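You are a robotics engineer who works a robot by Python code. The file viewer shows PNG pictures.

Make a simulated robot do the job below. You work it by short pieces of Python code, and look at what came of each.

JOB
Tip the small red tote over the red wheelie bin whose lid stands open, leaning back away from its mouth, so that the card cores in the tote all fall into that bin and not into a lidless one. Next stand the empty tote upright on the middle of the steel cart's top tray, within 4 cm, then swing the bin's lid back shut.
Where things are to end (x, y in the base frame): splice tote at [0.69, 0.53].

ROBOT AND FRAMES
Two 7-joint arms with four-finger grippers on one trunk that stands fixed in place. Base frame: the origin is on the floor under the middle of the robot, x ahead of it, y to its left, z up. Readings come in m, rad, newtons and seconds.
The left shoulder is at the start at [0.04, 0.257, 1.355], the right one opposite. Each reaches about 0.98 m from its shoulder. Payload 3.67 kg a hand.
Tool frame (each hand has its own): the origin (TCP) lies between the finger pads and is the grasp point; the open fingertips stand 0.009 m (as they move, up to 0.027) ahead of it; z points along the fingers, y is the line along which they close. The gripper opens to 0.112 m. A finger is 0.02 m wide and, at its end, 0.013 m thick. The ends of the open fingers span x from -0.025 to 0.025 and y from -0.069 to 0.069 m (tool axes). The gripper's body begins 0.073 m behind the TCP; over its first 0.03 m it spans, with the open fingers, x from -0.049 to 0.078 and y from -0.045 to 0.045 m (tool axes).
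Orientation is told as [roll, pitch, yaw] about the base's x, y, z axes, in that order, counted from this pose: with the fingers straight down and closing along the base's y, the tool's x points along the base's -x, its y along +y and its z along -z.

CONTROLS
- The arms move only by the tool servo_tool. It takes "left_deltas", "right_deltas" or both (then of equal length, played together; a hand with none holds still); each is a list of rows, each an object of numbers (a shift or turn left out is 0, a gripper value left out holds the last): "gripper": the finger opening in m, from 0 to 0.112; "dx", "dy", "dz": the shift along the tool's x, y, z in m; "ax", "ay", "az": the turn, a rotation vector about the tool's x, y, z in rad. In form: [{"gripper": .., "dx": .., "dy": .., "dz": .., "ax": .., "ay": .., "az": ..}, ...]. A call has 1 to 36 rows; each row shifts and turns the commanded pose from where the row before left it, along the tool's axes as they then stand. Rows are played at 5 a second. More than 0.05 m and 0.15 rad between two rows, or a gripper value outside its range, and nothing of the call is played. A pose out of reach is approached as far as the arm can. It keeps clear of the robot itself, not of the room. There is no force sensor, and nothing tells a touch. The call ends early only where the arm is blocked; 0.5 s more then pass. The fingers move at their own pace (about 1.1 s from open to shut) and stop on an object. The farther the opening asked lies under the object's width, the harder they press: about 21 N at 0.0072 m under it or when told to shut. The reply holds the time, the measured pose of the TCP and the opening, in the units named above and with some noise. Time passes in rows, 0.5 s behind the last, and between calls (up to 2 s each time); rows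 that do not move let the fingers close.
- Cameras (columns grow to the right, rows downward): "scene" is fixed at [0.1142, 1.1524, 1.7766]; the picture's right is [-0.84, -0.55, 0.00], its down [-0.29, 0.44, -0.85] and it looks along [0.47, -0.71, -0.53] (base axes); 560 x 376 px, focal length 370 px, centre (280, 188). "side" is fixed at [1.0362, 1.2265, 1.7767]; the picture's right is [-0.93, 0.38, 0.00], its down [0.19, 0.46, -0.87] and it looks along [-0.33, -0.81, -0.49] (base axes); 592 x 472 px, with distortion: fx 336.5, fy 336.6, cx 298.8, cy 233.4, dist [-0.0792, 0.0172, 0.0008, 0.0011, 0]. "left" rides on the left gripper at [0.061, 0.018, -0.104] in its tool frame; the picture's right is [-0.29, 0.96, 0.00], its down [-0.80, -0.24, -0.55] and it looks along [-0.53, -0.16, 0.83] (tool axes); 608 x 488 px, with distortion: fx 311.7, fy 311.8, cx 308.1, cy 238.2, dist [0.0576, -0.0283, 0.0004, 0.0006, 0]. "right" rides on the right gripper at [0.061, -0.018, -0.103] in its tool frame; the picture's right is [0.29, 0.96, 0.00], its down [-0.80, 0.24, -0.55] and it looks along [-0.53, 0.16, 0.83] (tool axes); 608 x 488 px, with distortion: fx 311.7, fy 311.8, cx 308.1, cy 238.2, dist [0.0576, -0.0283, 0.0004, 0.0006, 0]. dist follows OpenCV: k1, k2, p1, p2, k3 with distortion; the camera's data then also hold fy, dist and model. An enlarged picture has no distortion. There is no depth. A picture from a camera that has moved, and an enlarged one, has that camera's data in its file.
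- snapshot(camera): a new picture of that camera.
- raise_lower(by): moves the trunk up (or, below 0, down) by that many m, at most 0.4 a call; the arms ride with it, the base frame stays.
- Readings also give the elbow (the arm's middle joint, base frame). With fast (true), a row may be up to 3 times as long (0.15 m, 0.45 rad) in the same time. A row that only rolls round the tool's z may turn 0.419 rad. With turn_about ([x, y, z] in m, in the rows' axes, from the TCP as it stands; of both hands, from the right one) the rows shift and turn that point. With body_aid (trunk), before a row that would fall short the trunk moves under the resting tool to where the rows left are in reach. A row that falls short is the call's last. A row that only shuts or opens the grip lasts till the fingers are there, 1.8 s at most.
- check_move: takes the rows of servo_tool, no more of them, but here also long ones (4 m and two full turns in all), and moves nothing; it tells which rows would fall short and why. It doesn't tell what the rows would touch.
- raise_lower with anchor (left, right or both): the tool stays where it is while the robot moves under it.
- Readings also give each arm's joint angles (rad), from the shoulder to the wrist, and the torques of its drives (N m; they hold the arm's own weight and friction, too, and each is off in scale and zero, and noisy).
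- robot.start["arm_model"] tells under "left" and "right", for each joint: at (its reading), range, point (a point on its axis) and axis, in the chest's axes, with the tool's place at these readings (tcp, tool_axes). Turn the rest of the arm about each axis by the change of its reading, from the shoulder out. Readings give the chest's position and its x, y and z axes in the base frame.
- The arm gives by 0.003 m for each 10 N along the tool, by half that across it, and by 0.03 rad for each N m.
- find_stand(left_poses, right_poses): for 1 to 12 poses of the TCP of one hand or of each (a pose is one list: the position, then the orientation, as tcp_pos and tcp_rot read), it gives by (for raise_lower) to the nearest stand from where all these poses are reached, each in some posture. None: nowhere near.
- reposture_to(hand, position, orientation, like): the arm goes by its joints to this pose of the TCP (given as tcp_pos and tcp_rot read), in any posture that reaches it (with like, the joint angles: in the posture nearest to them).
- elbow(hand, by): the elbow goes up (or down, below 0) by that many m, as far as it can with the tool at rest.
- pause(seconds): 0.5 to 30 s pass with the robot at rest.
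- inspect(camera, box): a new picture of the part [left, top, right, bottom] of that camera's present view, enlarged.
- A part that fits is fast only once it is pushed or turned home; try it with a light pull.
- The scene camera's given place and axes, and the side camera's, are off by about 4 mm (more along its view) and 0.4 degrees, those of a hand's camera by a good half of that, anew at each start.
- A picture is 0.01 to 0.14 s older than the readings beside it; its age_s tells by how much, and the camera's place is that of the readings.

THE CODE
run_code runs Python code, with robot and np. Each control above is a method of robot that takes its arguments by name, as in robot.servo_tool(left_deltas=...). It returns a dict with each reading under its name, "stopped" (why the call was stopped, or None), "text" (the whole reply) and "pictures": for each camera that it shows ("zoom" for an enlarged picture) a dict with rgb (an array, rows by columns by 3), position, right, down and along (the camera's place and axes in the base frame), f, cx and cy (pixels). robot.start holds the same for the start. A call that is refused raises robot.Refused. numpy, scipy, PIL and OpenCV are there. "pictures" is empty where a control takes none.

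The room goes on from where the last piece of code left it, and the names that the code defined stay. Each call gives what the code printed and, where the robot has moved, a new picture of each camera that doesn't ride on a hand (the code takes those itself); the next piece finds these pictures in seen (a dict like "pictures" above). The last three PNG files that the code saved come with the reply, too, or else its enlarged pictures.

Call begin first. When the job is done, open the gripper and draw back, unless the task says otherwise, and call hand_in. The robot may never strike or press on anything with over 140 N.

Request:
begin()

```text
The code runs in /workdir/runs/start0.
time: 0.0
left_tcp_pos: [0.4397, 0.2552, 1.5843]
left_tcp_rot: [0.0, 0.003, 0.0]
left_finger_gap: 0.1122
left_joint angles: [2.787, 0.716, -2.091, 1.475, -0.738, 2.011, -2.435]
left_joint torques: [14.94, -6.67, 8.17, -6.97, -0.01, -0.02, -0.03]
left_elbow: [0.1502, 0.4657, 1.6155]
right_tcp_pos: [0.3411, -0.0836, 1.653]
right_tcp_rot: [-0.001, 0.003, 0.001]
right_finger_gap: 0.1122
right_joint angles: [2.915, 0.4, -1.993, 1.37, -0.41, 2.011, -2.171]
right_joint torques: [12.64, 1.6, 3.28, -10.23, -0.01, 0.01, -0.14]
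right_elbow: [0.1298, -0.3675, 1.6796]
trunk travel left (down, up): [-0.475, 0.039]
chest position: [0.0048, 0.0008, 1.3535]
chest axes: [[1.0, -0.0004, -0.0032], [0.0004, 1.0, -0.0007], [0.0032, 0.0007, 1.0]]
at 0 s; pictures: scene, side
```

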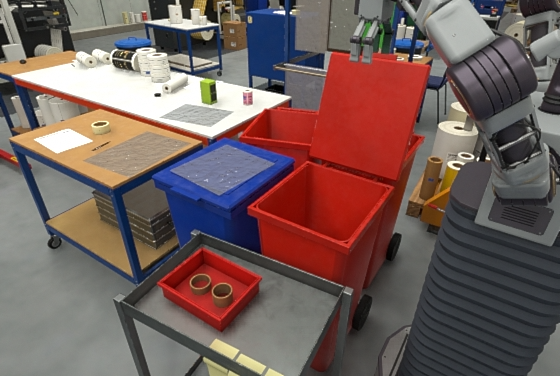

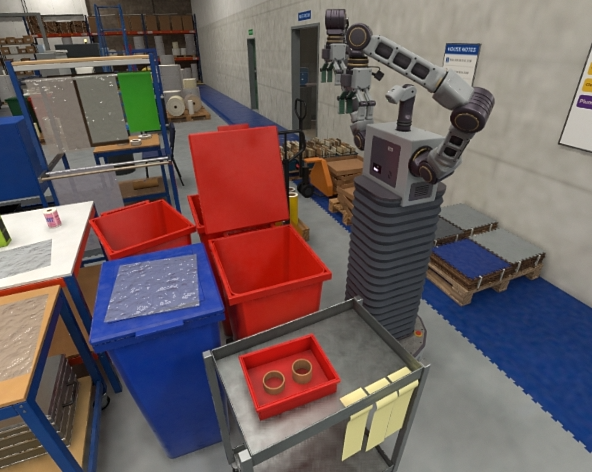

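```python
import numpy as np, cv2
from PIL import Image
print(robot.start.keys())
print(robot.start['arm_model'])
for k,v in robot.start['pictures'].items():
    print(k,{a:b for a,b in v.items() if a!='rgb'})
def save(p,name,s=1):
    im=Image.fromarray(p['rgb'])
    if s!=1: im=im.resize((int(im.width*s),int(im.height*s)),Image.LANCZOS)
    im.save(name)
L=robot.snapshot(camera='left'); R=robot.snapshot(camera='right')
print(L['pictures'].keys())
save(L['pictures']['left'],'l.png',1.5); save(R['pictures']['right'],'r.png',1.5)
print({a:b for a,b in L['pictures']['left'].items() if a!='rgb'})
```

```text
dict_keys(['stopped', 'text', 'time', 'left_tcp_pos', 'left_tcp_rot', 'left_finger_gap', 'left_joint angles', 'left_joint torques', 'left_elbow', 'right_tcp_pos', 'right_tcp_rot', 'right_finger_gap', 'right_joint angles', 'right_joint torques', 'right_elbow', 'trunk travel left (down, up)', 'chest position', 'chest axes', 'pictures', 'arm_model'])
{'left': {'at': [2.78677, 0.71628, -2.09108, 1.47445, -0.73862, 2.01132, -2.43404], 'range': [[-1.15192, 2.96706], [-0.40143, 2.56563], [-2.56563, 2.56563], [0.03491, 2.51327], [-2.86234, 2.86234], [-2.00713, 2.00713], [-3.00197, 3.00197]], 'point': [[0.0357, 0.1801, 0.0012], [0.0357, 0.2556, 0.0012], [0.063, 0.3248, 0.0759], [0.1484, 0.465, 0.262], [0.2422, 0.4129, 0.3386], [0.4283, 0.2531, 0.4554], [0.4286, 0.2531, 0.4004]], 'axis': [[0.0, -1.0, -0.0007], [-0.9388, -0.0002, 0.3443], [-0.2597, -0.6561, -0.7085], [0.7022, 0.3754, -0.605], [-0.6849, 0.5885, -0.4297], [0.6503, 0.7597, 0.004], [-0.0054, -0.0006, 1.0]], 'slides': [False, False, False, False, False, False, False], 'tcp': [0.4295, 0.2532, 0.2339], 'tool_axes': [[-1.0, 0.0004, -0.0054], [0.0004, 1.0, 0.0006], [0.0054, 0.0006, -1.0]]}, 'right': {'at': [2.91505, 0.39916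, -1.99317, 1.37008, -0.41103, 2.0101, -2.17171], 'range': [[-1.15192, 2.96706], [-0.40143, 2.56563], [-2.56563, 2.56563], [0.03491, 2.51327], [-2.86234, 2.86234], [-2.00713, 2.00713], [-3.00197, 3.00197]], 'point': [[0.0357, -0.182, 0.0009], [0.0357, -0.2575, 0.0009], [0.0572, -0.2985, 0.0956], [0.1229, -0.3671, 0.3248], [0.1914, -0.2896, 0.4065], [0.3298, -0.0869, 0.5232], [0.3301, -0.0868, 0.4682]], 'axis': [[0.0, -1.0, -0.0007], [0.9751, 0.0002, -0.2216], [0.2042, -0.3893, 0.8982], [-0.8542, 0.3774, 0.3577], [0.5094, 0.7458, 0.4294], [-0.8249, 0.5653, -0.0034], [0.0053, 0.0018, -1.0]], 'slides': [False, False, False, False, False, False, False], 'tcp': [0.3309, -0.0865, 0.3017], 'tool_axes': [[-1.0, 0.0, -0.0053], [0.0, 1.0, 0.0018], [0.0053, 0.0018, -1.0]]}}
scene {'position': array([0.1142, 1.1524, 1.7766]), 'right': array([-0.8364, -0.5482,  0.    ]), 'down': array([-0.2889,  0.4407, -0.8499]), 'along': array([ 0.4659, -0.7108, -0.5269]), 'f': 369.7, 'cx': 280.0, 'cy': 188.0, 'age_s': 0.028}
right {'position': array([ 0.2812, -0.1028,  1.7544]), 'right': array([-0.2891,  0.9573, -0.0014]), 'down': array([0.7959, 0.2412, 0.5553]), 'along': array([ 0.532 ,  0.1594, -0.8316]), 'f': 311.7, 'cx': 308.1, 'cy': 238.2, 'fy': 311.8, 'dist': array([ 0.0576, -0.0283,  0.0004,  0.0006,  0.    ]), 'model': 'radial', 'age_s': 0.048}
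left {'position': array([0.379 , 0.2739, 1.6894]), 'right': array([ 0.2883,  0.9576, -0.0014]), 'down': array([ 0.7974, -0.2393,  0.554 ]), 'along': array([ 0.5301, -0.1608, -0.8325]), 'f': 311.7, 'cx': 308.1, 'cy': 238.2, 'fy': 311.8, 'dist': array([ 0.0576, -0.0283,  0.0004,  0.0006,  0.    ]), 'model': 'radial', 'age_s': 0.039}
side {'position': array([1.0362, 1.2265, 1.7767]), 'right': array([-0.9253,  0.3792,  0.    ]), 'down': array([ 0.1868,  0.4559, -0.8702]), 'along': array([-0.3299, -0.8052, -0.4927]), 'f': 336.5, 'cx': 298.8, 'cy': 233.4, 'fy': 336.6, 'dist': array([-0.0792,  0.0172,  0.0008,  0.0011,  0.    ]), 'model': 'radial', 'age_s': 0.034}
dict_keys(['left'])
{'position': array([0.379 , 0.2739, 1.6894]), 'right': array([ 0.2883,  0.9576, -0.0014]), 'down': array([ 0.7974, -0.2393,  0.554 ]), 'along': array([ 0.5301, -0.1608, -0.8325]), 'f': 311.7, 'cx': 308.1, 'cy': 238.2, 'fy': 311.8, 'dist': array([ 0.0576, -0.0283,  0.0004,  0.0006,  0.    ]), 'model': 'radial', 'age_s': 0.039}
at 0 s; pictures: l.png, r.png
```

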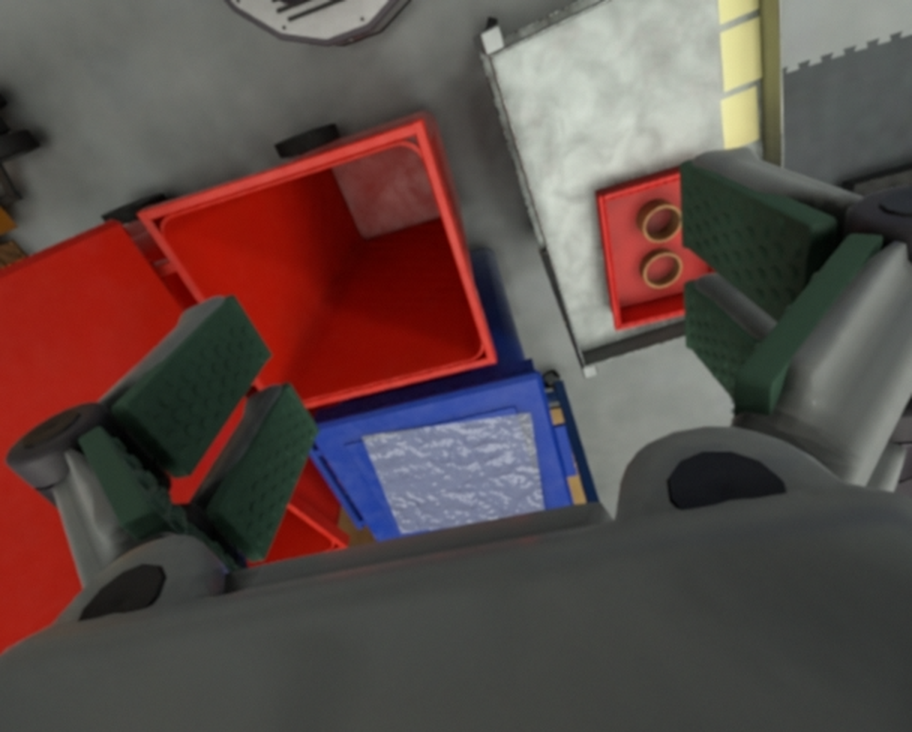

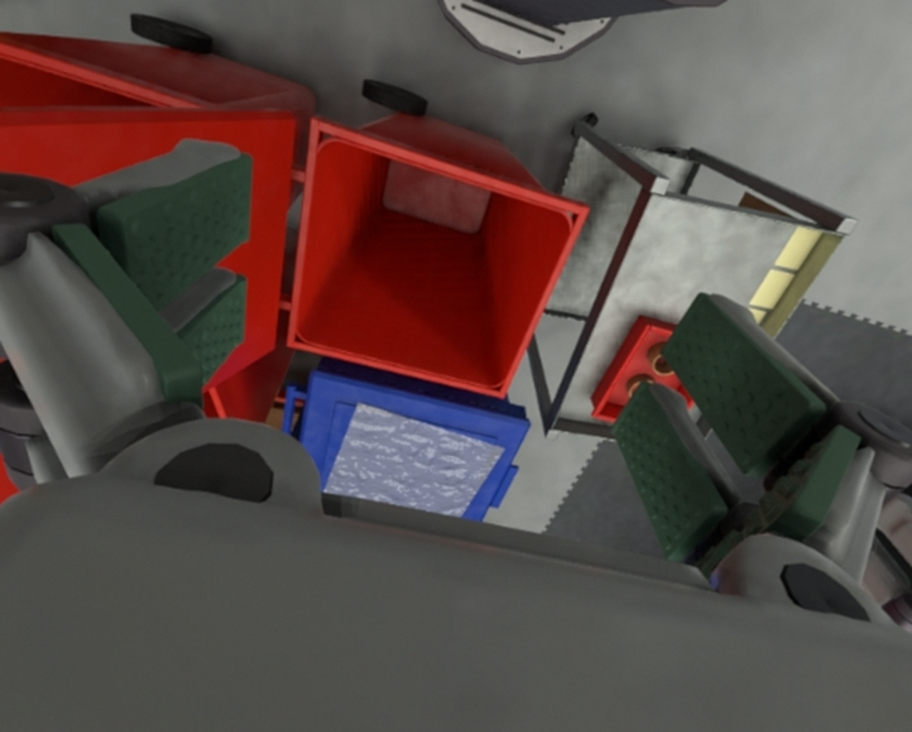

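```python
from scipy.spatial.transform import Rotation as Rot
def ray(p,u,v):
    fx=p['f']; fy=p.get('fy',fx)
    if 'dist' in p and p['dist'] is not None:
        K=np.array([[fx,0,p['cx']],[0,fy,p['cy']],[0,0,1.]])
        x,y=cv2.undistortPoints(np.array([[[u,v]]],float),K,np.array(p['dist'],float))[0,0]
    else:
        x=(u-p['cx'])/fx; y=(v-p['cy'])/fy
    d=x*np.array(p['right'])+y*np.array(p['down'])+np.array(p['along'])
    return np.array(p['position']),d/np.linalg.norm(d)
def proj(p,X):
    X=np.atleast_2d(X)-np.array(p['position'])
    c=np.stack([X@p['right'],X@p['down'],X@p['along']],1)
    fx=p['f']; fy=p.get('fy',fx)
    K=np.array([[fx,0,p['cx']],[0,fy,p['cy']],[0,0,1.]])
    d=np.array(p['dist'],float) if 'dist' in p else np.zeros(5)
    return cv2.projectPoints(c,np.zeros(3),np.zeros(3),K,d)[0][:,0,:]
def onz(p,u,v,z):
    o,d=ray(p,u,v); return o+d*(z-o[2])/d[2]
def tri(obs):
    A=np.zeros((3,3));b=np.zeros(3);rs=[]
    for p,u,v in obs:
        o,d=ray(p,u,v);M=np.eye(3)-np.outer(d,d);A+=M;b+=M@o;rs.append((o,M))
    X=np.linalg.solve(A,b)
    return X.round(4),[round(float(np.linalg.norm(M@(X-o))),4) for o,M in rs]
def zoom(cam,box,name):
    r=robot.inspect(camera=cam,box=box); p=r['pictures']['zoom']; save(p,name); print(name,p['rgb'].shape,p['f'],p['cx'],p['cy']); return p
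S0=robot.start['pictures']
z1=zoom('scene',[100,215,370,376],'z1.png')
z2=zoom('side',[190,280,450,472],'z2.png')
z3=zoom('side',[170,110,350,330],'z3.png')
```

```text
z1.png (376, 560, 3) 766.7 373.3 -13.9
z2.png (476, 592, 3) 730.2 247.6 -84.5
z3.png (476, 592, 3) 712.8 380.8 267.8
at 0 s; pictures: z1.png, z2.png, z3.png
```

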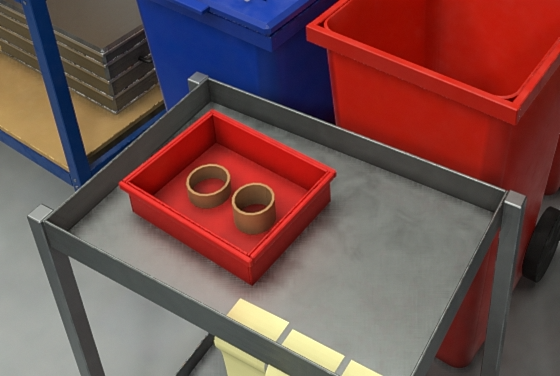

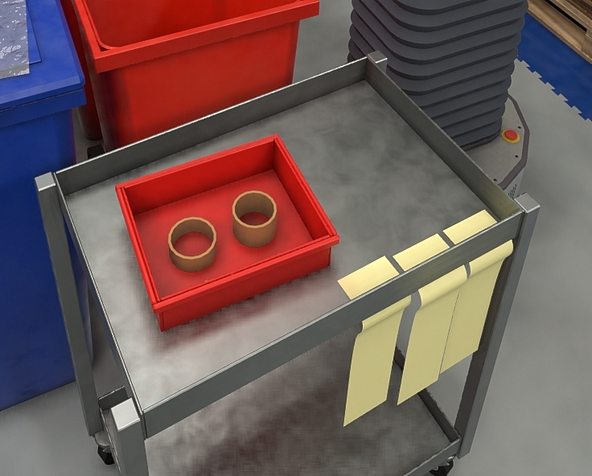

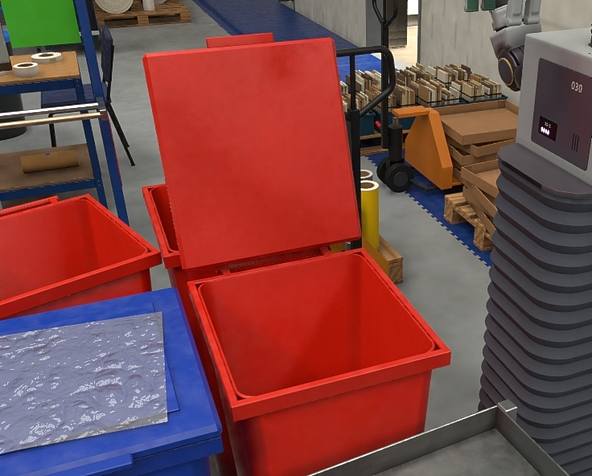

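```python
# tote rim corners
print('tote')
T={}
T['far_y-,x+']=tri([(z1,213,110),(z2,116,186)])
T['y-,x-']=tri([(z1,336,171),(z2,278,135)])
T['y+,x-']=tri([(z1,250,259),(z2,340,239)])
T['y+,x+']=tri([(z1,119,184),(z2,153,306)])
for k,v in T.items(): print(k,v)
print('bottom',tri([(z1,252,284),(z2,330,265)]),tri([(z1,133,212),(z2,163,332)]))
print('cart posts')
for a,b in [((198,76),(44,180)),((515,198),(377,57)),((40,212),(125,412))]:
    print(tri([(z1,*a),(z2,*b)]))
print('cart',onz(z2,527,202,0.85))
print('cores',tri([(z1,208,179),(z2,192,237)]),tri([(z1,253,198),(z2,254,208)]))
z4=zoom('scene',[230,40,450,270],'z4.png')
z5=zoom('scene',[290,40,450,200],'z5.png')
z6=zoom('side',[180,200,350,320],'z6.png')
```

```text
tote
far_y-,x+ (array([0.9307, 0.4325, 0.862 ]), [0.0024, 0.0024])
y-,x- (array([0.658 , 0.4346, 0.8642]), [0.002, 0.002])
y+,x- (array([0.6583, 0.6464, 0.8671]), [0.0042, 0.0042])
y+,x+ (array([0.9314, 0.6451, 0.8646]), [0.0001, 0.0001])
bottom (array([0.6661, 0.6401, 0.8018]), [0.0024, 0.0024]) (array([0.9214, 0.641 , 0.7991]), [0.0028, 0.0028])
cart posts
(array([1.0315, 0.3689, 0.8522]), [0.0031, 0.0031])
(array([0.3951, 0.3154, 0.8511]), [0.0013, 0.0013])
(array([0.9959, 0.7486, 0.8546]), [0.0024, 0.0024])
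cart [0.35777086 0.69186563 0.85      ]
cores (array([0.8449, 0.5404, 0.8315]), [0.0022, 0.0022]) (array([0.7451, 0.5401, 0.8466]), [0.0014, 0.0014])
z4.png (376, 560, 3) 604.3 181.9 241.9
z5.png (376, 560, 3) 868.7 68.5 347.8
z6.png (476, 592, 3) 1156.3 414.9 145.0
at 0 s; pictures: z4.png, z5.png, z6.png
```

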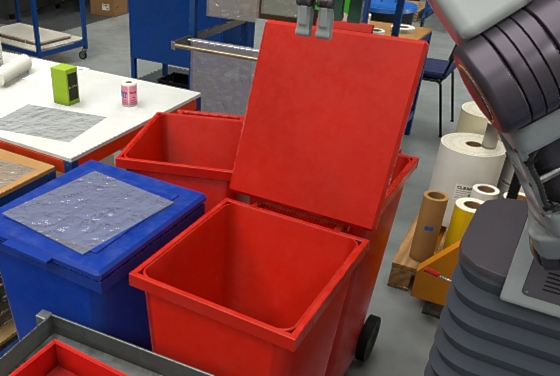

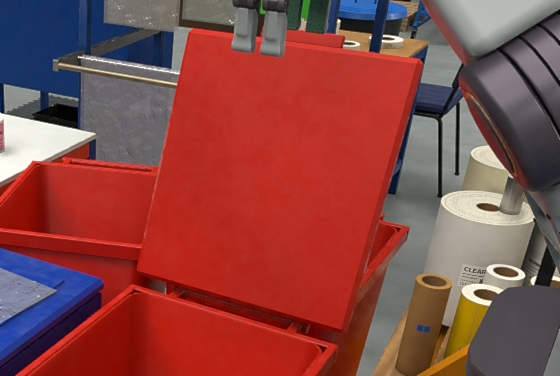

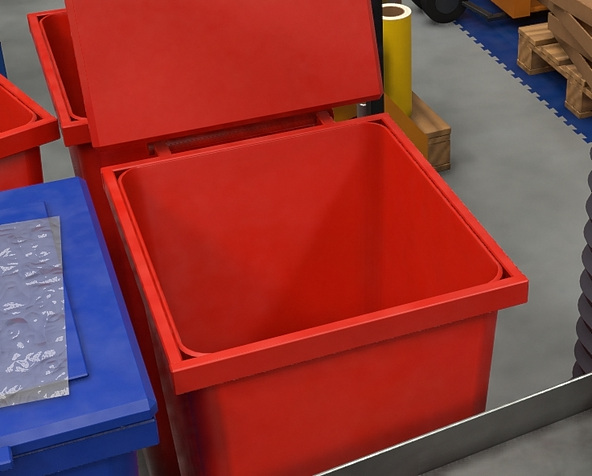

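```python
l0=L['pictures']['left']; r0=R['pictures']['right']
print('bin corners')
print('y+x+',tri([(z4,129,274),(z6,171,371),(l0,497/1.5,363/1.5),(r0,505/1.5,396/1.5)]))
print('y+x-',tri([(z4,294,340),(z6,528,280),(l0,424/1.5,114/1.5),(r0,590/1.5,207/1.5)]))
print('y-x-',tri([(z4,369,241),(z6,387,113),(l0,138/1.5,211/1.5),(r0,313/1.5,118/1.5)]))
print('y-x+',tri([(z4,227,198),(z6,101,168),(r0,288/1.5,346/1.5)]))
print('lid')
print('top x+',tri([(z5,191,30),(z3,145,55)]))
print('top x-',tri([(z5,417,59),(z3,332,39)]))
print('bot x+',tri([(z5,137,271),(z3,183,268)]))
print('bot x-',tri([(z5,341,330),(z3,361,238)]))
print('handle x-',tri([(z5,345,36),(z3,273,33)]))
z7=zoom('side',[180,115,290,170],'z7.png')
z8=zoom('scene',[380,40,450,90],'z8.png')
z9=zoom('scene',[370,150,430,210],'z9.png')
```

```text
bin corners
y+x+ (array([0.9055, 0.1856, 0.9088]), [0.0026, 0.0024, 0.0035, 0.0077])
y+x- (array([0.4523, 0.1876, 0.9096]), [0.0056, 0.0043, 0.0079, 0.005])
y-x- (array([ 0.4534, -0.3039,  0.9074]), [0.0035, 0.0039, 0.0041, 0.003])
y-x+ (array([ 0.9058, -0.306 ,  0.9078]), [0.0029, 0.0026, 0.0031])
lid
top x+ (array([ 0.9069, -0.5065,  1.3988]), [0.0004, 0.0004])
top x- (array([ 0.4608, -0.4965,  1.4016]), [0.001, 0.001])
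bot x+ (array([ 0.911 , -0.3328,  0.9314]), [0.0008, 0.0008])
bot x- (array([ 0.4596, -0.3174,  0.9348]), [0.0018, 0.0018])
handle x- (array([ 0.6015, -0.5238,  1.4204]), [0.0002, 0.0002])
z7.png (476, 592, 3) 1768.3 638.2 722.9
z8.png (376, 560, 3) 2780.0 -735.2 1113.0
z9.png (376, 560, 3) 2316.7 -472.0 238.1
at 0 s; pictures: z7.png, z8.png, z9.png
```

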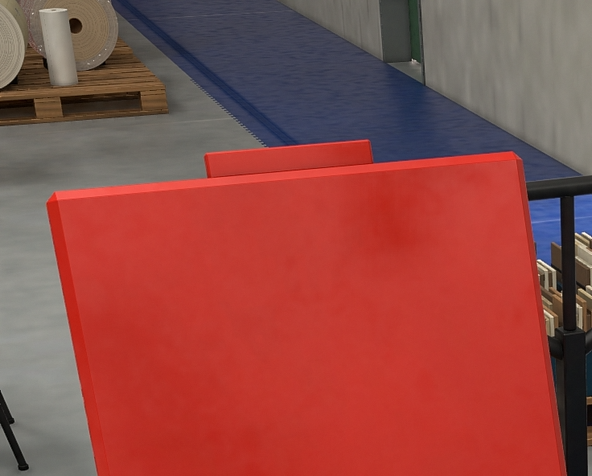

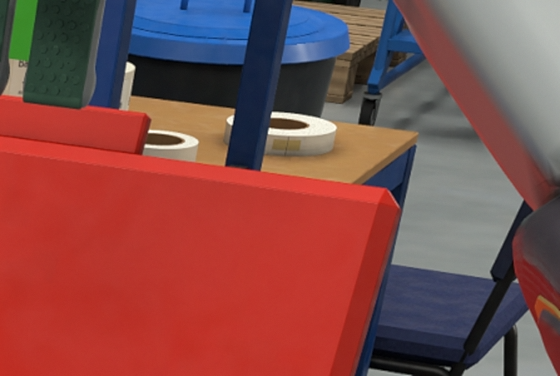

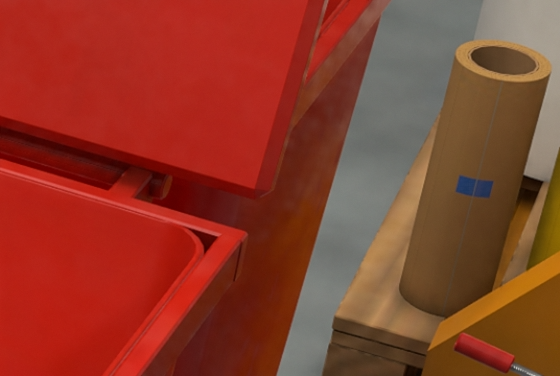

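```python
print('strips',tri([(z1,240,298),(z2,385,256)]),tri([(z1,290,322),(z2,385,256)]),tri([(z1,240,298),(z2,338,281)]))
R0=np.diag([-1.,1,-1])
def rpy2R(r): return Rot.from_euler('xyz',r).as_matrix()@R0
def R2rpy(Rm): return Rot.from_matrix(Rm@R0.T).as_euler('xyz')
def rx(a): return Rot.from_euler('x',a,degrees=True).as_matrix()
def ry(a): return Rot.from_euler('y',a,degrees=True).as_matrix()
def rz(a): return Rot.from_euler('z',a,degrees=True).as_matrix()
AM=robot.start['arm_model']
def fk(hand,q,chest):
    m=AM[hand]; Rm=np.eye(3); t=np.zeros(3); pts=[]; axs=[]
    for i in range(7):
        p=np.array(m['point'][i]); a=np.array(m['axis'][i]); a=a/np.linalg.norm(a)
        pts.append(Rm@p+t+chest); axs.append(Rm@a)
        Ri=Rot.from_rotvec(a*(q[i]-m['at'][i])).as_matrix()
        t=t+Rm@(p-Ri@p); Rm=Rm@Ri
    return Rm@np.array(m['tcp'])+t+chest, Rm@np.array(m['tool_axes']).T, np.array(pts), np.array(axs)
from scipy.optimize import least_squares
def ik(hand,P,Rm,chest,q0,w=0.002,marg=0.08):
    rg=np.array(AM[hand]['range']); lo=rg[:,0]+marg; hi=rg[:,1]-marg
    q0=np.clip(q0,lo+1e-4,hi-1e-4)
    def f(q):
        p,r,_,_=fk(hand,q,chest)
        return np.r_[p-P,0.3*Rot.from_matrix(r@Rm.T).as_rotvec(),w*(q-q0)]
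    def J(q):
        p,r,pts,axs=fk(hand,q,chest)
        return np.vstack([np.cross(axs,p-pts).T,0.3*axs.T,w*np.eye(7)])
    s=least_squares(f,q0,jac=J,bounds=(lo,hi),max_nfev=60)
    e=f(s.x); return s.x,np.linalg.norm(e[:6])
st=robot.start
print(fk('left',st['left_joint angles'],np.array(st['chest position']))[:2])
rng=np.random.default_rng(0)
def sols(hand,P,Rm,chest,n=20):
    rg=np.array(AM[hand]['range']); out=[]
    for i in range(n):
        q,e=ik(hand,P,Rm,chest,rng.uniform(rg[:,0],rg[:,1]),w=1e-4)
        if e<0.002: out.append(q)
    return out
np.set_printoptions(precision=3,suppress=True,linewidth=160)
for cz in (1.35,1.2):
  for yaw in (0,180):
    ch=np.array([0.005,0,cz]); Rg=ry(-15)@rz(yaw)@R0
    print(cz,yaw,Rg[:,2])
    for q in sols('left',np.array([0.78,0.438,0.835]),Rg,ch,10): print(q,fk('left',q,ch)[2][3])
```

```text
strips (array([0.6205, 0.7059, 0.8812]), [0.001, 0.001]) (array([0.5817, 0.6562, 0.798 ]), [0.0022, 0.0022]) (array([0.6665, 0.6662, 0.7994]), [0.002, 0.002])
(array([0.43413063, 0.25366027, 1.58737044]), array([[-9.99998097e-01,  2.11349173e-03,  5.35437243e-03],
       [ 2.11346843e-03,  9.99997846e-01,  5.91622640e-04],
       [-5.35335053e-03,  6.00777637e-04, -1.00000025e+00]]))
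1.35 0 [ 0.259  0.    -0.966]
1.35 180 [ 0.259  0.    -0.966]
1.2 0 [ 0.259  0.    -0.966]
[ 1.118  0.599 -0.973  0.754  1.069 -1.256  0.059] [0.324 0.432 1.085]
[1.674 0.015 2.486 0.754 0.918 0.866 2.544] [0.393 0.281 1.213]
[1.674 0.015 2.486 0.754 0.918 0.866 2.544] [0.393 0.281 1.213]
1.2 180 [ 0.259  0.    -0.966]
[ 1.244  0.646 -1.312  0.755 -1.815  1.164  0.098] [0.327 0.442 1.114]
[ 0.932  0.258  0.047  0.755  0.173 -1.453  2.922] [0.333 0.347 1.026]
[ 0.932  0.257  0.048  0.755  0.172 -1.453  2.921] [0.333 0.347 1.026]
[ 1.311  0.656 -1.482  0.755 -1.688  1.116  0.107] [0.33  0.444 1.129]
at 0 s; pictures: none, as the robot has not moved
```

```python
from scipy.spatial.transform import Slerp
def simpath(hand,q,poses,ch,n=8):
    rg=np.array(AM[hand]['range']); worst=0; mm=9; qs=[q]; 
    for (Pa,Ra),(Pb,Rb) in zip(poses[:-1],poses[1:]):
        sl=Slerp([0,1],Rot.from_matrix([Ra,Rb]))
        for s in np.linspace(0,1,n+1)[1:]:
            q,e=ik(hand,Pa+(Pb-Pa)*s,sl(s).as_matrix(),ch,q,w=0.002)
            worst=max(worst,e); mm=min(mm,np.min(np.minimum(q-rg[:,0],rg[:,1]-q)))
        qs.append(q)
    return worst,mm,qs
ch=np.array([0.005,0,1.2])
G=np.array([0.78,0.438,0.835])
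for yaw in (0,180):
    Rg=ry(-15)@rz(yaw)@R0
    ss=sols('left',G,Rg,ch,14)
    for py in (0,30,60):
        lip=np.array([0.68,-0.08,1.03])
        poses=[(G,Rg),(G+[-0.03,0,0.2],Rg)]
        lipoff=np.array([0.015,0.205,0.03])
        for a in (0,45,90,140):
            Rt=rz(py)@rx(-a)
            lp=lip+np.array([0,0.15*(1-a/140),0.03])
            poses.append((lp-Rt@lipoff,Rt@Rg))
        for q in ss[:5]:
            w,mm,qs=simpath('left',q,poses,ch,5)
            pts=fk('left',qs[-1],ch)[2]
            print(yaw,py,'err',round(w,4),'marg',round(mm,2),q.round(1),qs[-1].round(1),'elb',pts[3].round(2),'wr',pts[5].round(2))
```

```text
0 0 err 0.2276 marg 0.08 [ 1.6 -0.1  2.2  0.8  1.2  0.9  2.5] [ 1.8 -0.3  2.5  1.   2.8  1.9  2.9] elb [0.37 0.16 1.27] wr [0.73 0.27 1.11]
0 0 err 0.0 marg 0.33 [ 1.4  0.7 -1.7  0.8  1.6 -1.1  0.1] [ 0.5  0.1 -0.2  1.5  2.5 -0.8  0.1] elb [0.24 0.28 0.91] wr [0.61 0.2  1.05]
0 0 err 0.4628 marg 0.08 [ 1.3 -0.1  1.5  0.8  1.9  1.2  2.5] [ 1.8 -0.3  2.5  1.   2.8  1.9  2.9] elb [0.37 0.16 1.27] wr [0.73 0.27 1.11]
0 0 err 0.0 marg 0.1 [ 1.5  0.6 -2.   0.8  1.9 -1.   0.1] [ 0.5  0.2 -0.4  1.5  2.8 -0.8 -0. ] elb [0.25 0.32 0.92] wr [0.61 0.2  1.05]
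0 0 err 0.2276 marg 0.08 [1.7 0.  2.5 0.8 0.9 0.9 2.5] [ 1.8 -0.3  2.5  1.   2.8  1.9  2.9] elb [0.37 0.16 1.27] wr [0.73 0.27 1.11]
0 30 err 0.2902 marg 0.08 [ 1.6 -0.1  2.2  0.8  1.2  0.9  2.5] [ 2.  -0.3  2.5  1.2  2.8  1.9  2.7] elb [0.36 0.16 1.31] wr [0.68 0.32 1.12]
0 30 err 0.032 marg 0.08 [ 1.4  0.7 -1.7  0.8  1.6 -1.1  0.1] [ 0.3  0.2 -0.4  1.9  0.1  0.3  2.2] elb [0.17 0.3  0.87] wr [0.48 0.12 1.05]
0 30 err 0.2902 marg 0.08 [ 1.3 -0.1  1.5  0.8  1.9  1.2  2.5] [ 2.  -0.3  2.5  1.2  2.8  1.9  2.7] elb [0.36 0.16 1.31] wr [0.68 0.32 1.12]
0 30 err 0.032 marg 0.08 [ 1.5  0.6 -2.   0.8  1.9 -1.   0.1] [ 0.3  0.2 -0.4  1.9  0.1  0.3  2.2] elb [0.17 0.3  0.87] wr [0.48 0.12 1.05]
0 30 err 0.2902 marg 0.08 [1.7 0.  2.5 0.8 0.9 0.9 2.5] [ 2.  -0.3  2.5  1.2  2.8  1.9  2.7] elb [0.36 0.16 1.31] wr [0.68 0.32 1.12]
0 60 err 0.3943 marg 0.08 [ 1.6 -0.1  2.2  0.8  1.2  0.9  2.5] [ 1.4 -0.2  2.5  0.1  2.8  1.6  2.1] elb [0.38 0.21 1.11] wr [0.76 0.14 1.03]
0 60 err 0.0832 marg 0.08 [ 1.4  0.7 -1.7  0.8  1.6 -1.1  0.1] [-0.  -0.3 -0.5  2.1 -1.5 -0.   2.9] elb [0.07 0.13 0.87] wr [0.38 0.03 1.1 ]
0 60 err 0.3943 marg 0.08 [ 1.3 -0.1  1.5  0.8  1.9  1.2  2.5] [ 1.4 -0.2  2.5  0.1  2.8  1.6  2.1] elb [0.38 0.21 1.11] wr [0.76 0.14 1.03]
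0 60 err 0.0832 marg 0.08 [ 1.5  0.6 -2.   0.8  1.9 -1.   0.1] [-0.  -0.3 -0.5  2.1 -1.5 -0.   2.9] elb [0.07 0.13 0.87] wr [0.38 0.03 1.1 ]
0 60 err 0.3943 marg 0.08 [1.7 0.  2.5 0.8 0.9 0.9 2.5] [ 1.4 -0.2  2.5  0.1  2.8  1.6  2.1] elb [0.38 0.21 1.11] wr [0.76 0.14 1.03]
180 0 err 0.0 marg 0.21 [ 1.2  0.6 -1.1  0.8 -2.   1.2  0.1] [ 0.5 -0.2  0.   1.5 -1.   1.   0.4] elb [0.23 0.19 0.91] wr [0.61 0.2  1.05]
180 0 err 0.2275 marg 0.08 [ 1.4 -0.1  1.6  0.8 -1.3 -1.2  2.5] [ 1.6 -0.3  2.5  0.7  0.  -1.9  2.9] elb [0.38 0.16 1.2 ] wr [0.74 0.2  1.03]
180 0 err 0.224 marg 0.08 [ 0.9  0.3  0.   0.8  0.2 -1.5  2.9] [ 1.6 -0.3  2.5  0.7  0.  -1.9  2.9] elb [0.38 0.16 1.2 ] wr [0.74 0.2  1.03]
180 0 err 0.1914 marg 0.08 [ 1.6 -0.   2.3  0.8  1.1  0.9 -0.6] [ 1.4 -0.1  2.5  0.1  2.8  1.8 -0.1] elb [0.39 0.26 1.13] wr [0.78 0.24 1.07]
180 0 err 0.2836 marg 0.08 [ 1.4 -0.1  1.6  0.8  1.8  1.2 -0.7] [ 0.5  0.1 -0.3  1.5  2.8 -0.8  2.9] elb [0.24 0.29 0.91] wr [0.61 0.17 1.03]
180 30 err 0.0319 marg 0.08 [ 1.2  0.6 -1.1  0.8 -2.   1.2  0.1] [ 0.3  0.2 -0.5  1.9 -2.8 -0.3  1.9] elb [0.18 0.33 0.88] wr [0.48 0.12 1.05]
180 30 err 0.2901 marg 0.08 [ 1.4 -0.1  1.6  0.8 -1.3 -1.2  2.5] [ 1.5 -0.3  2.5  0.6  0.2 -1.9  2.5] elb [0.38 0.16 1.15] wr [0.73 0.17 0.97]
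180 30 err 0.2901 marg 0.08 [ 0.9  0.3  0.   0.8  0.2 -1.5  2.9] [ 1.5 -0.3  2.5  0.6  0.2 -1.9  2.5] elb [0.38 0.16 1.15] wr [0.73 0.17 0.97]
180 30 err 0.2883 marg 0.08 [ 1.6 -0.   2.3  0.8  1.1  0.9 -0.6] [ 1.4 -0.1  2.5  0.1  2.8  1.7 -0.5] elb [0.38 0.24 1.12] wr [0.78 0.21 1.05]
180 30 err 0.1755 marg 0.08 [ 1.4 -0.1  1.6  0.8  1.8  1.2 -0.7] [ 0.2  0.  -0.3  1.9  2.7 -0.3  2.6] elb [0.15 0.25 0.87] wr [0.48 0.12 1.05]
180 60 err 0.2368 marg 0.08 [ 1.2  0.6 -1.1  0.8 -2.   1.2  0.1] [ 0.  -0.3 -0.5  2.  -2.8 -0.4  1.1] elb [0.08 0.15 0.87] wr [ 0.41 -0.    1.05]
180 60 err 0.3422 marg 0.08 [ 1.4 -0.1  1.6  0.8 -1.3 -1.2  2.5] [ 1.2 -0.3  2.5  0.1  0.5 -1.8  1.7] elb [0.35 0.16 1.06] wr [0.71 0.05 0.92]
180 60 err 0.3422 marg 0.08 [ 0.9  0.3  0.   0.8  0.2 -1.5  2.9] [ 1.2 -0.3  2.5  0.1  0.5 -1.8  1.7] elb [0.35 0.16 1.06] wr [0.71 0.05 0.92]
180 60 err 0.3943 marg 0.08 [ 1.6 -0.   2.3  0.8  1.1  0.9 -0.6] [ 1.4 -0.2  2.5  0.1  2.8  1.6 -1. ] elb [0.38 0.21 1.11] wr [0.76 0.14 1.03]
180 60 err 0.3943 marg 0.08 [ 1.4 -0.1  1.6  0.8  1.8  1.2 -0.7] [ 1.4 -0.2  2.5  0.1  2.8  1.6 -1. ] elb [0.38 0.21 1.11] wr [0.76 0.14 1.03]
at 0 s; pictures: none, as the robot has not moved
```

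```python
Rg=ry(-15)@rz(180)@R0
q0=np.array([1.24,0.646,-1.31,0.755,-1.815,1.164,0.098])
for cz in (1.25,1.35):
  ch=np.array([0.005,0,cz])
  for py in (-30,-15,0):
    lip=np.array([0.70,-0.08,1.05])
    poses=[(G+[-0.1,0,0.25],Rg),(G+[-0.1,0,0.26],Rg)]
    lipoff=np.array([0.015,0.205,0.03])
    for a in (0,45,90,140):
        Rt=rz(py)@rx(-a)
        lp=lip+np.array([0,0.15*(1-a/140),0.0])
        poses.append((lp-Rt@lipoff,Rt@Rg))
    w,mm,qs=simpath('left',q0,poses,ch,5)
    print(cz,py,'err',round(w,4),'marg',round(mm,2))
    for q in qs[1:]:
        pts=fk('left',q,ch)[2]; print('   ',q.round(1),'elb',pts[3].round(2),'wr',pts[5].round(2))
r=robot.servo_tool(left_deltas=[{'gripper':0.004}])
print(r['text'])
print(proj(S0['side'],r['left_tcp_pos']),proj(S0['scene'],r['left_tcp_pos']))
g1=zoom('side',[300,35,380,100],'g1.png')
g2=zoom('scene',[325,0,415,70],'g2.png')
save(robot.snapshot(camera='left')['pictures']['left'],'l.png',1.5)
```

```text
1.25 -30 err 0.0102 marg 0.14
    [ 1.4  1.  -1.2  1.4 -1.8  1.5  0.3] elb [0.24 0.54 1.23] wr [0.62 0.44 1.31]
    [ 1.4  0.2 -1.4  1.5 -1.9  1.5  0.7] elb [0.39 0.3  1.19] wr [ 0.53 -0.07  1.23]
    [ 1.3  0.3 -1.   1.3 -1.4  1.4  0.6] elb [0.38 0.32 1.17] wr [0.63 0.05 1.33]
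    [ 1.1  0.2 -0.6  1.  -1.   1.4  0.4] elb [0.37 0.3  1.13] wr [0.73 0.17 1.25]
    [ 1.2 -0.1 -0.2  0.2 -0.6  1.7  0.2] elb [0.38 0.23 1.15] wr [0.76 0.2  1.04]
1.25 -15 err 0.0 marg 0.38
    [ 1.4  1.  -1.2  1.4 -1.8  1.5  0.3] elb [0.24 0.54 1.23] wr [0.62 0.44 1.31]
    [ 1.4  0.1 -1.4  1.2 -2.   1.5  0.9] elb [0.39 0.24 1.2 ] wr [ 0.58 -0.11  1.23]
    [ 1.3  0.2 -1.   1.3 -1.6  1.3  0.8] elb [0.38 0.3  1.17] wr [0.63 0.03 1.33]
    [ 1.   0.2 -0.5  1.3 -1.2  1.2  0.5] elb [0.35 0.32 1.09] wr [0.68 0.17 1.25]
    [ 0.7 -0.  -0.1  1.  -0.7  1.3  0.2] elb [0.3  0.25 1.02] wr [0.7  0.2  1.04]
1.25 0 err 0.0 marg 0.28
    [ 1.4  1.  -1.2  1.4 -1.8  1.5  0.3] elb [0.24 0.54 1.23] wr [0.62 0.44 1.31]
    [ 1.4 -0.1 -1.4  0.9 -2.   1.5  1. ] elb [0.38 0.18 1.21] wr [ 0.63 -0.13  1.23]
    [ 1.3  0.2 -1.   1.3 -1.8  1.2  1.1] elb [0.38 0.29 1.18] wr [0.63 0.01 1.33]
    [ 0.9  0.3 -0.6  1.5 -1.4  0.9  0.8] elb [0.33 0.34 1.06] wr [0.63 0.16 1.25]
    [ 0.5 -0.1 -0.1  1.4 -0.8  1.   0.1] elb [0.24 0.23 0.96] wr [0.63 0.2  1.04]
1.35 -30 err 0.0374 marg 0.14
    [ 1.3  1.1 -1.3  1.4 -1.8  1.4  0.4] elb [0.24 0.55 1.3 ] wr [0.62 0.44 1.31]
    [ 1.2  0.2 -1.5  1.5 -2.1  1.4  0.7] elb [0.37 0.3  1.24] wr [ 0.53 -0.07  1.23]
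    [ 1.1  0.3 -1.   1.4 -1.5  1.3  0.5] elb [0.36 0.33 1.22] wr [0.63 0.05 1.33]
    [ 1.   0.2 -0.6  0.9 -1.   1.5  0.2] elb [0.35 0.3  1.2 ] wr [0.73 0.17 1.25]
    [ 1.1 -0.  -0.3  0.2 -0.6  1.8  0.1] elb [0.36 0.23 1.21] wr [0.73 0.2  1.06]
1.35 -15 err 0.0 marg 0.39
    [ 1.3  1.1 -1.3  1.4 -1.8  1.4  0.4] elb [0.24 0.55 1.3 ] wr [0.62 0.44 1.31]
    [ 1.3  0.  -1.5  1.2 -2.1  1.4  0.9] elb [0.38 0.24 1.25] wr [ 0.58 -0.11  1.23]
    [ 1.1  0.2 -1.   1.3 -1.7  1.2  0.7] elb [0.36 0.31 1.22] wr [0.63 0.03 1.33]
    [ 0.9  0.2 -0.6  1.2 -1.1  1.1  0.4] elb [0.32 0.32 1.15] wr [0.68 0.17 1.25]
    [ 0.8 -0.  -0.2  0.7 -0.6  1.5  0. ] elb [0.31 0.25 1.13] wr [0.7  0.2  1.04]
1.35 0 err 0.0 marg 0.26
    [ 1.3  1.1 -1.3  1.4 -1.8  1.4  0.4] elb [0.24 0.55 1.3 ] wr [0.62 0.44 1.31]
    [ 1.3 -0.1 -1.4  0.8 -2.1  1.4  1. ] elb [0.37 0.17 1.27] wr [ 0.63 -0.13  1.23]
    [ 1.2  0.2 -1.1  1.3 -1.8  1.1  1. ] elb [0.37 0.3  1.23] wr [0.63 0.01 1.33]
    [ 0.8  0.3 -0.6  1.5 -1.3  0.8  0.6] elb [0.3  0.34 1.12] wr [0.63 0.16 1.25]
    [ 0.5 -0.1 -0.1  1.1 -0.7  1.2 -0. ] elb [0.23 0.23 1.05] wr [0.63 0.2  1.04]
time: 1.9
left_tcp_pos: [0.4376, 0.2555, 1.5857]
left_tcp_rot: [0.0, 0.003, 0.0]
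left_finger_gap: 0.0033
left_joint angles: [2.787, 0.716, -2.086, 1.475, -0.737, 2.014, -2.429]
left_joint torques: [15.01, -7.09, 8.17, -7.11, -0.02, 0.01, -0.01]
left_elbow: [0.1543, 0.4647, 1.6169]
right_tcp_pos: [0.3411, -0.0836, 1.6528]
right_tcp_rot: [-0.001, 0.003, 0.001]
right_finger_gap: 0.1122
right_joint angles: [2.915, 0.4, -1.993, 1.37, -0.41, 2.011, -2.171]
right_joint torques: [12.49, 1.22, 3.77, -10.45, -0.06, -0.04, -0.15]
right_elbow: [0.1298, -0.3675, 1.6796]
left joints allow a turn about the tool's z of: [0.524, -5.585]
trunk travel left (down, up): [-0.475, 0.039]
chest position: [0.0047, 0.0007, 1.3535]
chest axes: [[1.0, 0.0, -0.0032], [0.0, 1.0, -0.0007], [0.0032, 0.0007, 1.0]]
[[356.34  113.206]] [[372.007  52.209]]
g1.png (476, 592, 3) 2296.7 6.8 1398.7
g2.png (376, 560, 3) 1985.7 -203.4 1009.8
at 2 s; pictures: scene, side, g1.png, g2.png, l.png
```

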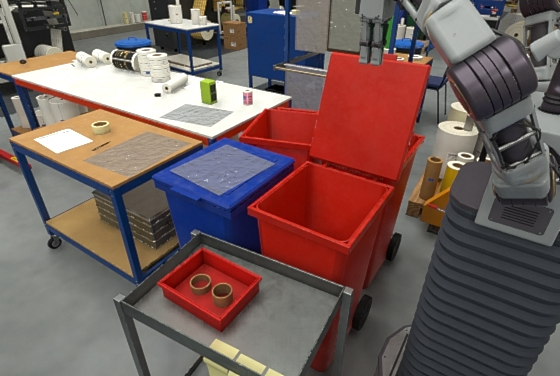

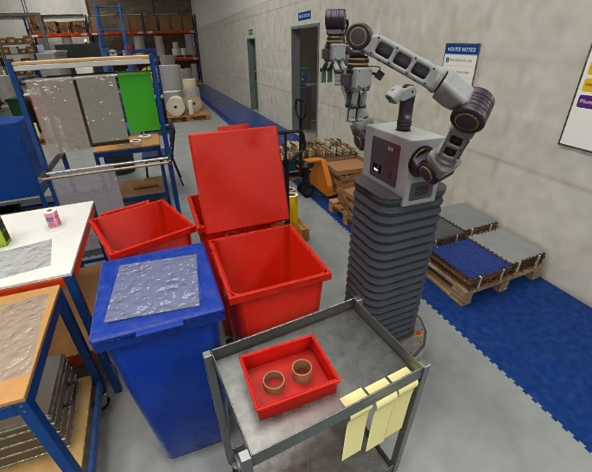

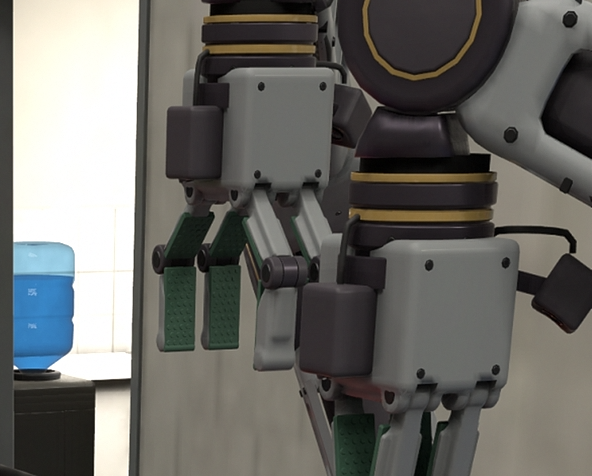

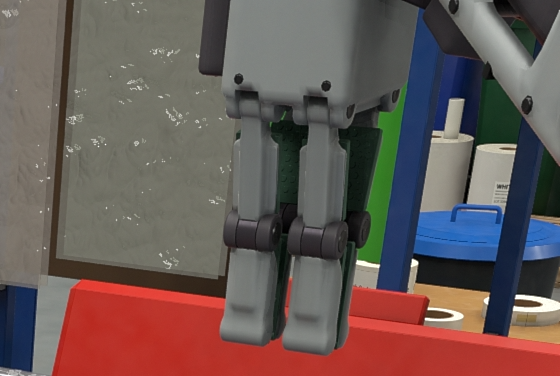

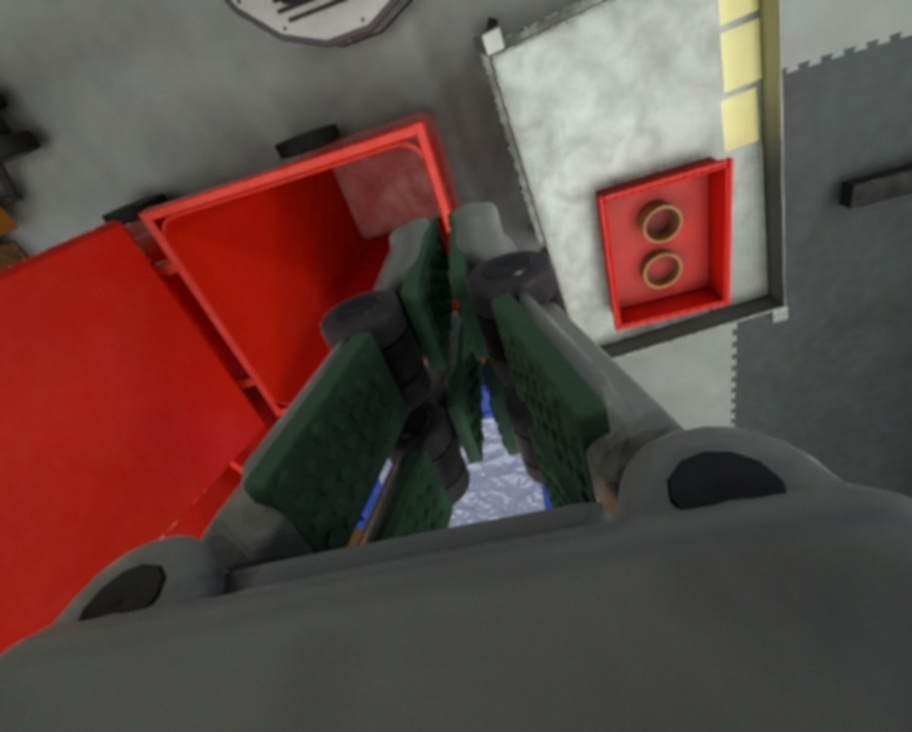

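```python
cur={'r':r}
def pose(hand): 
    r=cur['r']; return np.array(r[hand+'_tcp_pos']),rpy2R(r[hand+'_tcp_rot'])
def rows_from(P,Rm,poses):
    rows=[]
    for Pn,Rn in poses:
        d=Rm.T@(Pn-P); a=Rot.from_matrix(Rm.T@Rn).as_rotvec()
        rows.append(dict(dx=float(d[0]),dy=float(d[1]),dz=float(d[2]),ax=float(a[0]),ay=float(a[1]),az=float(a[2])))
        P,Rm=Pn,Rn
    return rows
def interp(P,Rm,Pn,Rn,step=0.03,astep=0.1,ease=True):
    a=Rot.from_matrix(Rm.T@Rn).as_rotvec()
    n=max(1,int(np.ceil(max(np.linalg.norm(Pn-P)/step,np.linalg.norm(a)/astep))))
    if ease and n>=3:
        w=np.r_[0.35,0.7,np.ones(n-2),0.7,0.35]
    else: w=np.ones(n)
    s=np.cumsum(w)/w.sum()
    return [(P+(Pn-P)*t,Rm@Rot.from_rotvec(a*t).as_matrix()) for t in s]
def plan(hand,way,step=0.03,astep=0.1,ease=True):
    P,Rm=pose(hand); ps=[]; Pa,Ra=P,Rm
    for Pn,Rn in way:
        Pn=np.array(Pn,float); ps+=interp(Pa,Ra,Pn,Rn,step,astep,ease); Pa,Ra=Pn,Rn
    return rows_from(P,Rm,ps)
def show(r,hand):
    print('t',r['time'],'stopped',r['stopped'],hand,'pos',r[hand+'_tcp_pos'],'rot',r[hand+'_tcp_rot'],'gap',r[hand+'_finger_gap'])
    print('   q',r[hand+'_joint angles'],'tau',r[hand+'_joint torques'],'elbow',r[hand+'_elbow'],'chest',r['chest position'])
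def play(hand,rows,**kw):
    for i in range(0,len(rows),36):
        r=robot.servo_tool(**{hand+'_deltas':rows[i:i+36]},**kw); cur['r']=r
        if r['stopped']: print(r['text']); break
    show(r,hand); return r
def go(hand,way,step=0.03,astep=0.1,grip=None,**kw):
    rows=plan(hand,way,step,astep)
    if grip is not None: rows[0]['gripper']=grip
    return play(hand,rows,**kw)
def chk(hand,way):
    P,Rm=pose(hand)
    r=robot.check_move(**{hand+'_deltas':rows_from(P,Rm,[(np.array(a,float),b) for a,b in way])}); print(r['text']); return r
def snap(cam,name,s=1.5):
    p=robot.snapshot(camera=cam)['pictures'][cam]; save(p,name,s); return p
cur['r']=robot.raise_lower(by=-0.13); show(cur['r'],'left')
way=[([0.52,0.36,1.36],rz(90)@R0),([0.70,0.44,1.10],Rg)]
chk('left',way+[([0.78,0.438,0.85],Rg)])
```

```text
t 4.1 stopped None left pos [0.4372, 0.2537, 1.4553] rot [0.0, 0.001, 0.0] gap 0.0033
   q [2.794, 0.714, -2.096, 1.478, -0.733, 2.009, -2.433] tau [14.31, -6.25, 7.94, -6.67, -0.09, -0.14, 0.02] elbow [0.153, 0.4668, 1.4862] chest [0.003, 0.0007, 1.2254]
every row is in reach
at 4 s; pictures: scene, side
```

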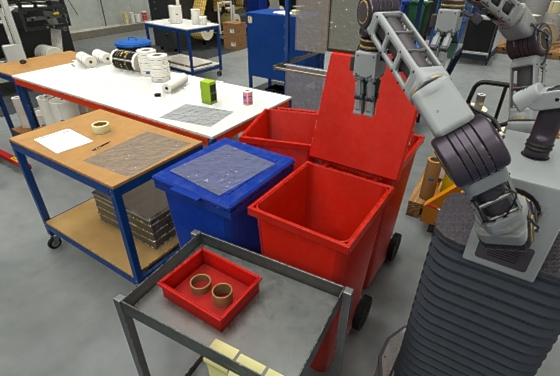

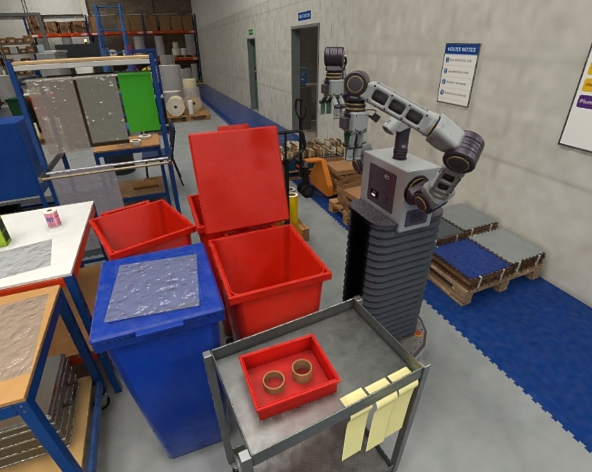

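```python
go('left',[([0.52,0.36,1.36],rz(90)@R0),([0.77,0.44,1.04],Rg)],step=0.04,astep=0.13,grip=0.06)
la=snap('left','l.png')
```

```text
t 10.7 stopped None left pos [0.7704, 0.4401, 1.0372] rot [0.001, 0.259, 3.142] gap 0.0604
   q [1.908, 0.726, -2.147, 0.979, -1.21, 1.176, 0.162] tau [27.73, -4.52, 10.19, -4.77, -0.11, -0.59, -0.07] elbow [0.3106, 0.4698, 1.2963] chest [0.0046, 0.0015, 1.2205]
at 11 s; pictures: scene, side, l.png
```

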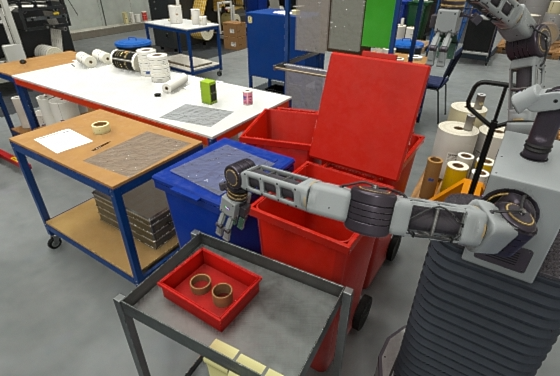

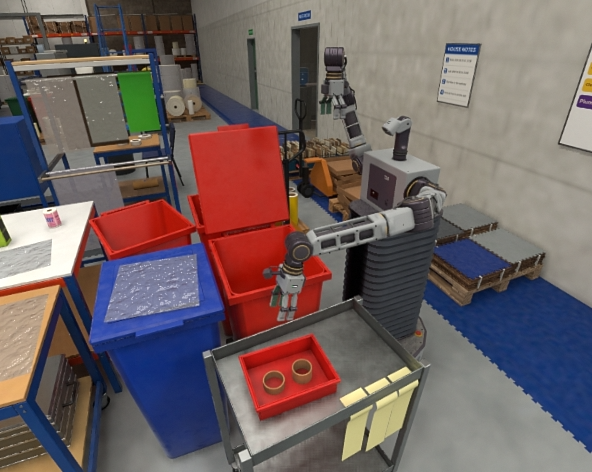

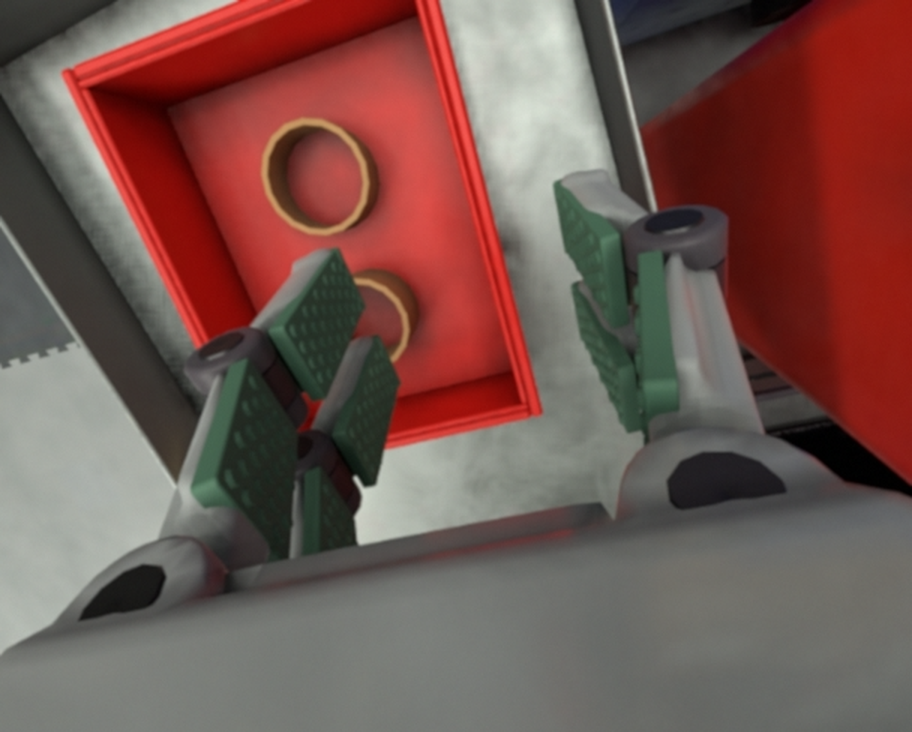

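```python
for nm,(u,v) in dict(x_y_out=(542,414),x_y_in=(525,404),xp_yp_out=(63,72),xp_yp_in=(88,87),y_out_top=(438,0),y_in_top=(417,8)).items():
    print(nm,onz(la,u/1.5,v/1.5,0.864))
print(tri([(la,542/1.5,414/1.5),(z1,336,171),(z2,278,135)]))
print(tri([(la,63/1.5,72/1.5),(z1,119,184),(z2,153,306)]))
print('floor corners',onz(la,167/1.5,107/1.5,0.802),onz(la,417/1.5,15/1.5,0.802),onz(la,512/1.5,372/1.5,0.802))
a1=zoom('left',[290,180,400,300],'a1.png')
a2=zoom('scene',[195,285,275,340],'a2.png')
a3=zoom('side',[235,380,300,430],'a3.png')
```

```text
x_y_out [0.657 0.431 0.864]
x_y_in [0.667 0.44  0.864]
xp_yp_out [0.931 0.642 0.864]
xp_yp_in [0.92  0.632 0.864]
y_out_top [0.9   0.43  0.864]
y_in_top [0.9   0.441 0.864]
(array([0.657, 0.432, 0.863]), [0.0021, 0.002, 0.0028])
(array([0.932, 0.644, 0.863]), [0.0007, 0.0009, 0.0006])
floor corners [0.918 0.629 0.802] [0.918 0.446 0.802] [0.668 0.447 0.802]
a1.png (486, 608, 3) 1265.9 155.0 235.9
a2.png (376, 560, 3) 2527.3 587.6 -663.1
a3.png (476, 592, 3) 2973.0 581.7 -1311.6
at 11 s; pictures: a1.png, a2.png, a3.png
```

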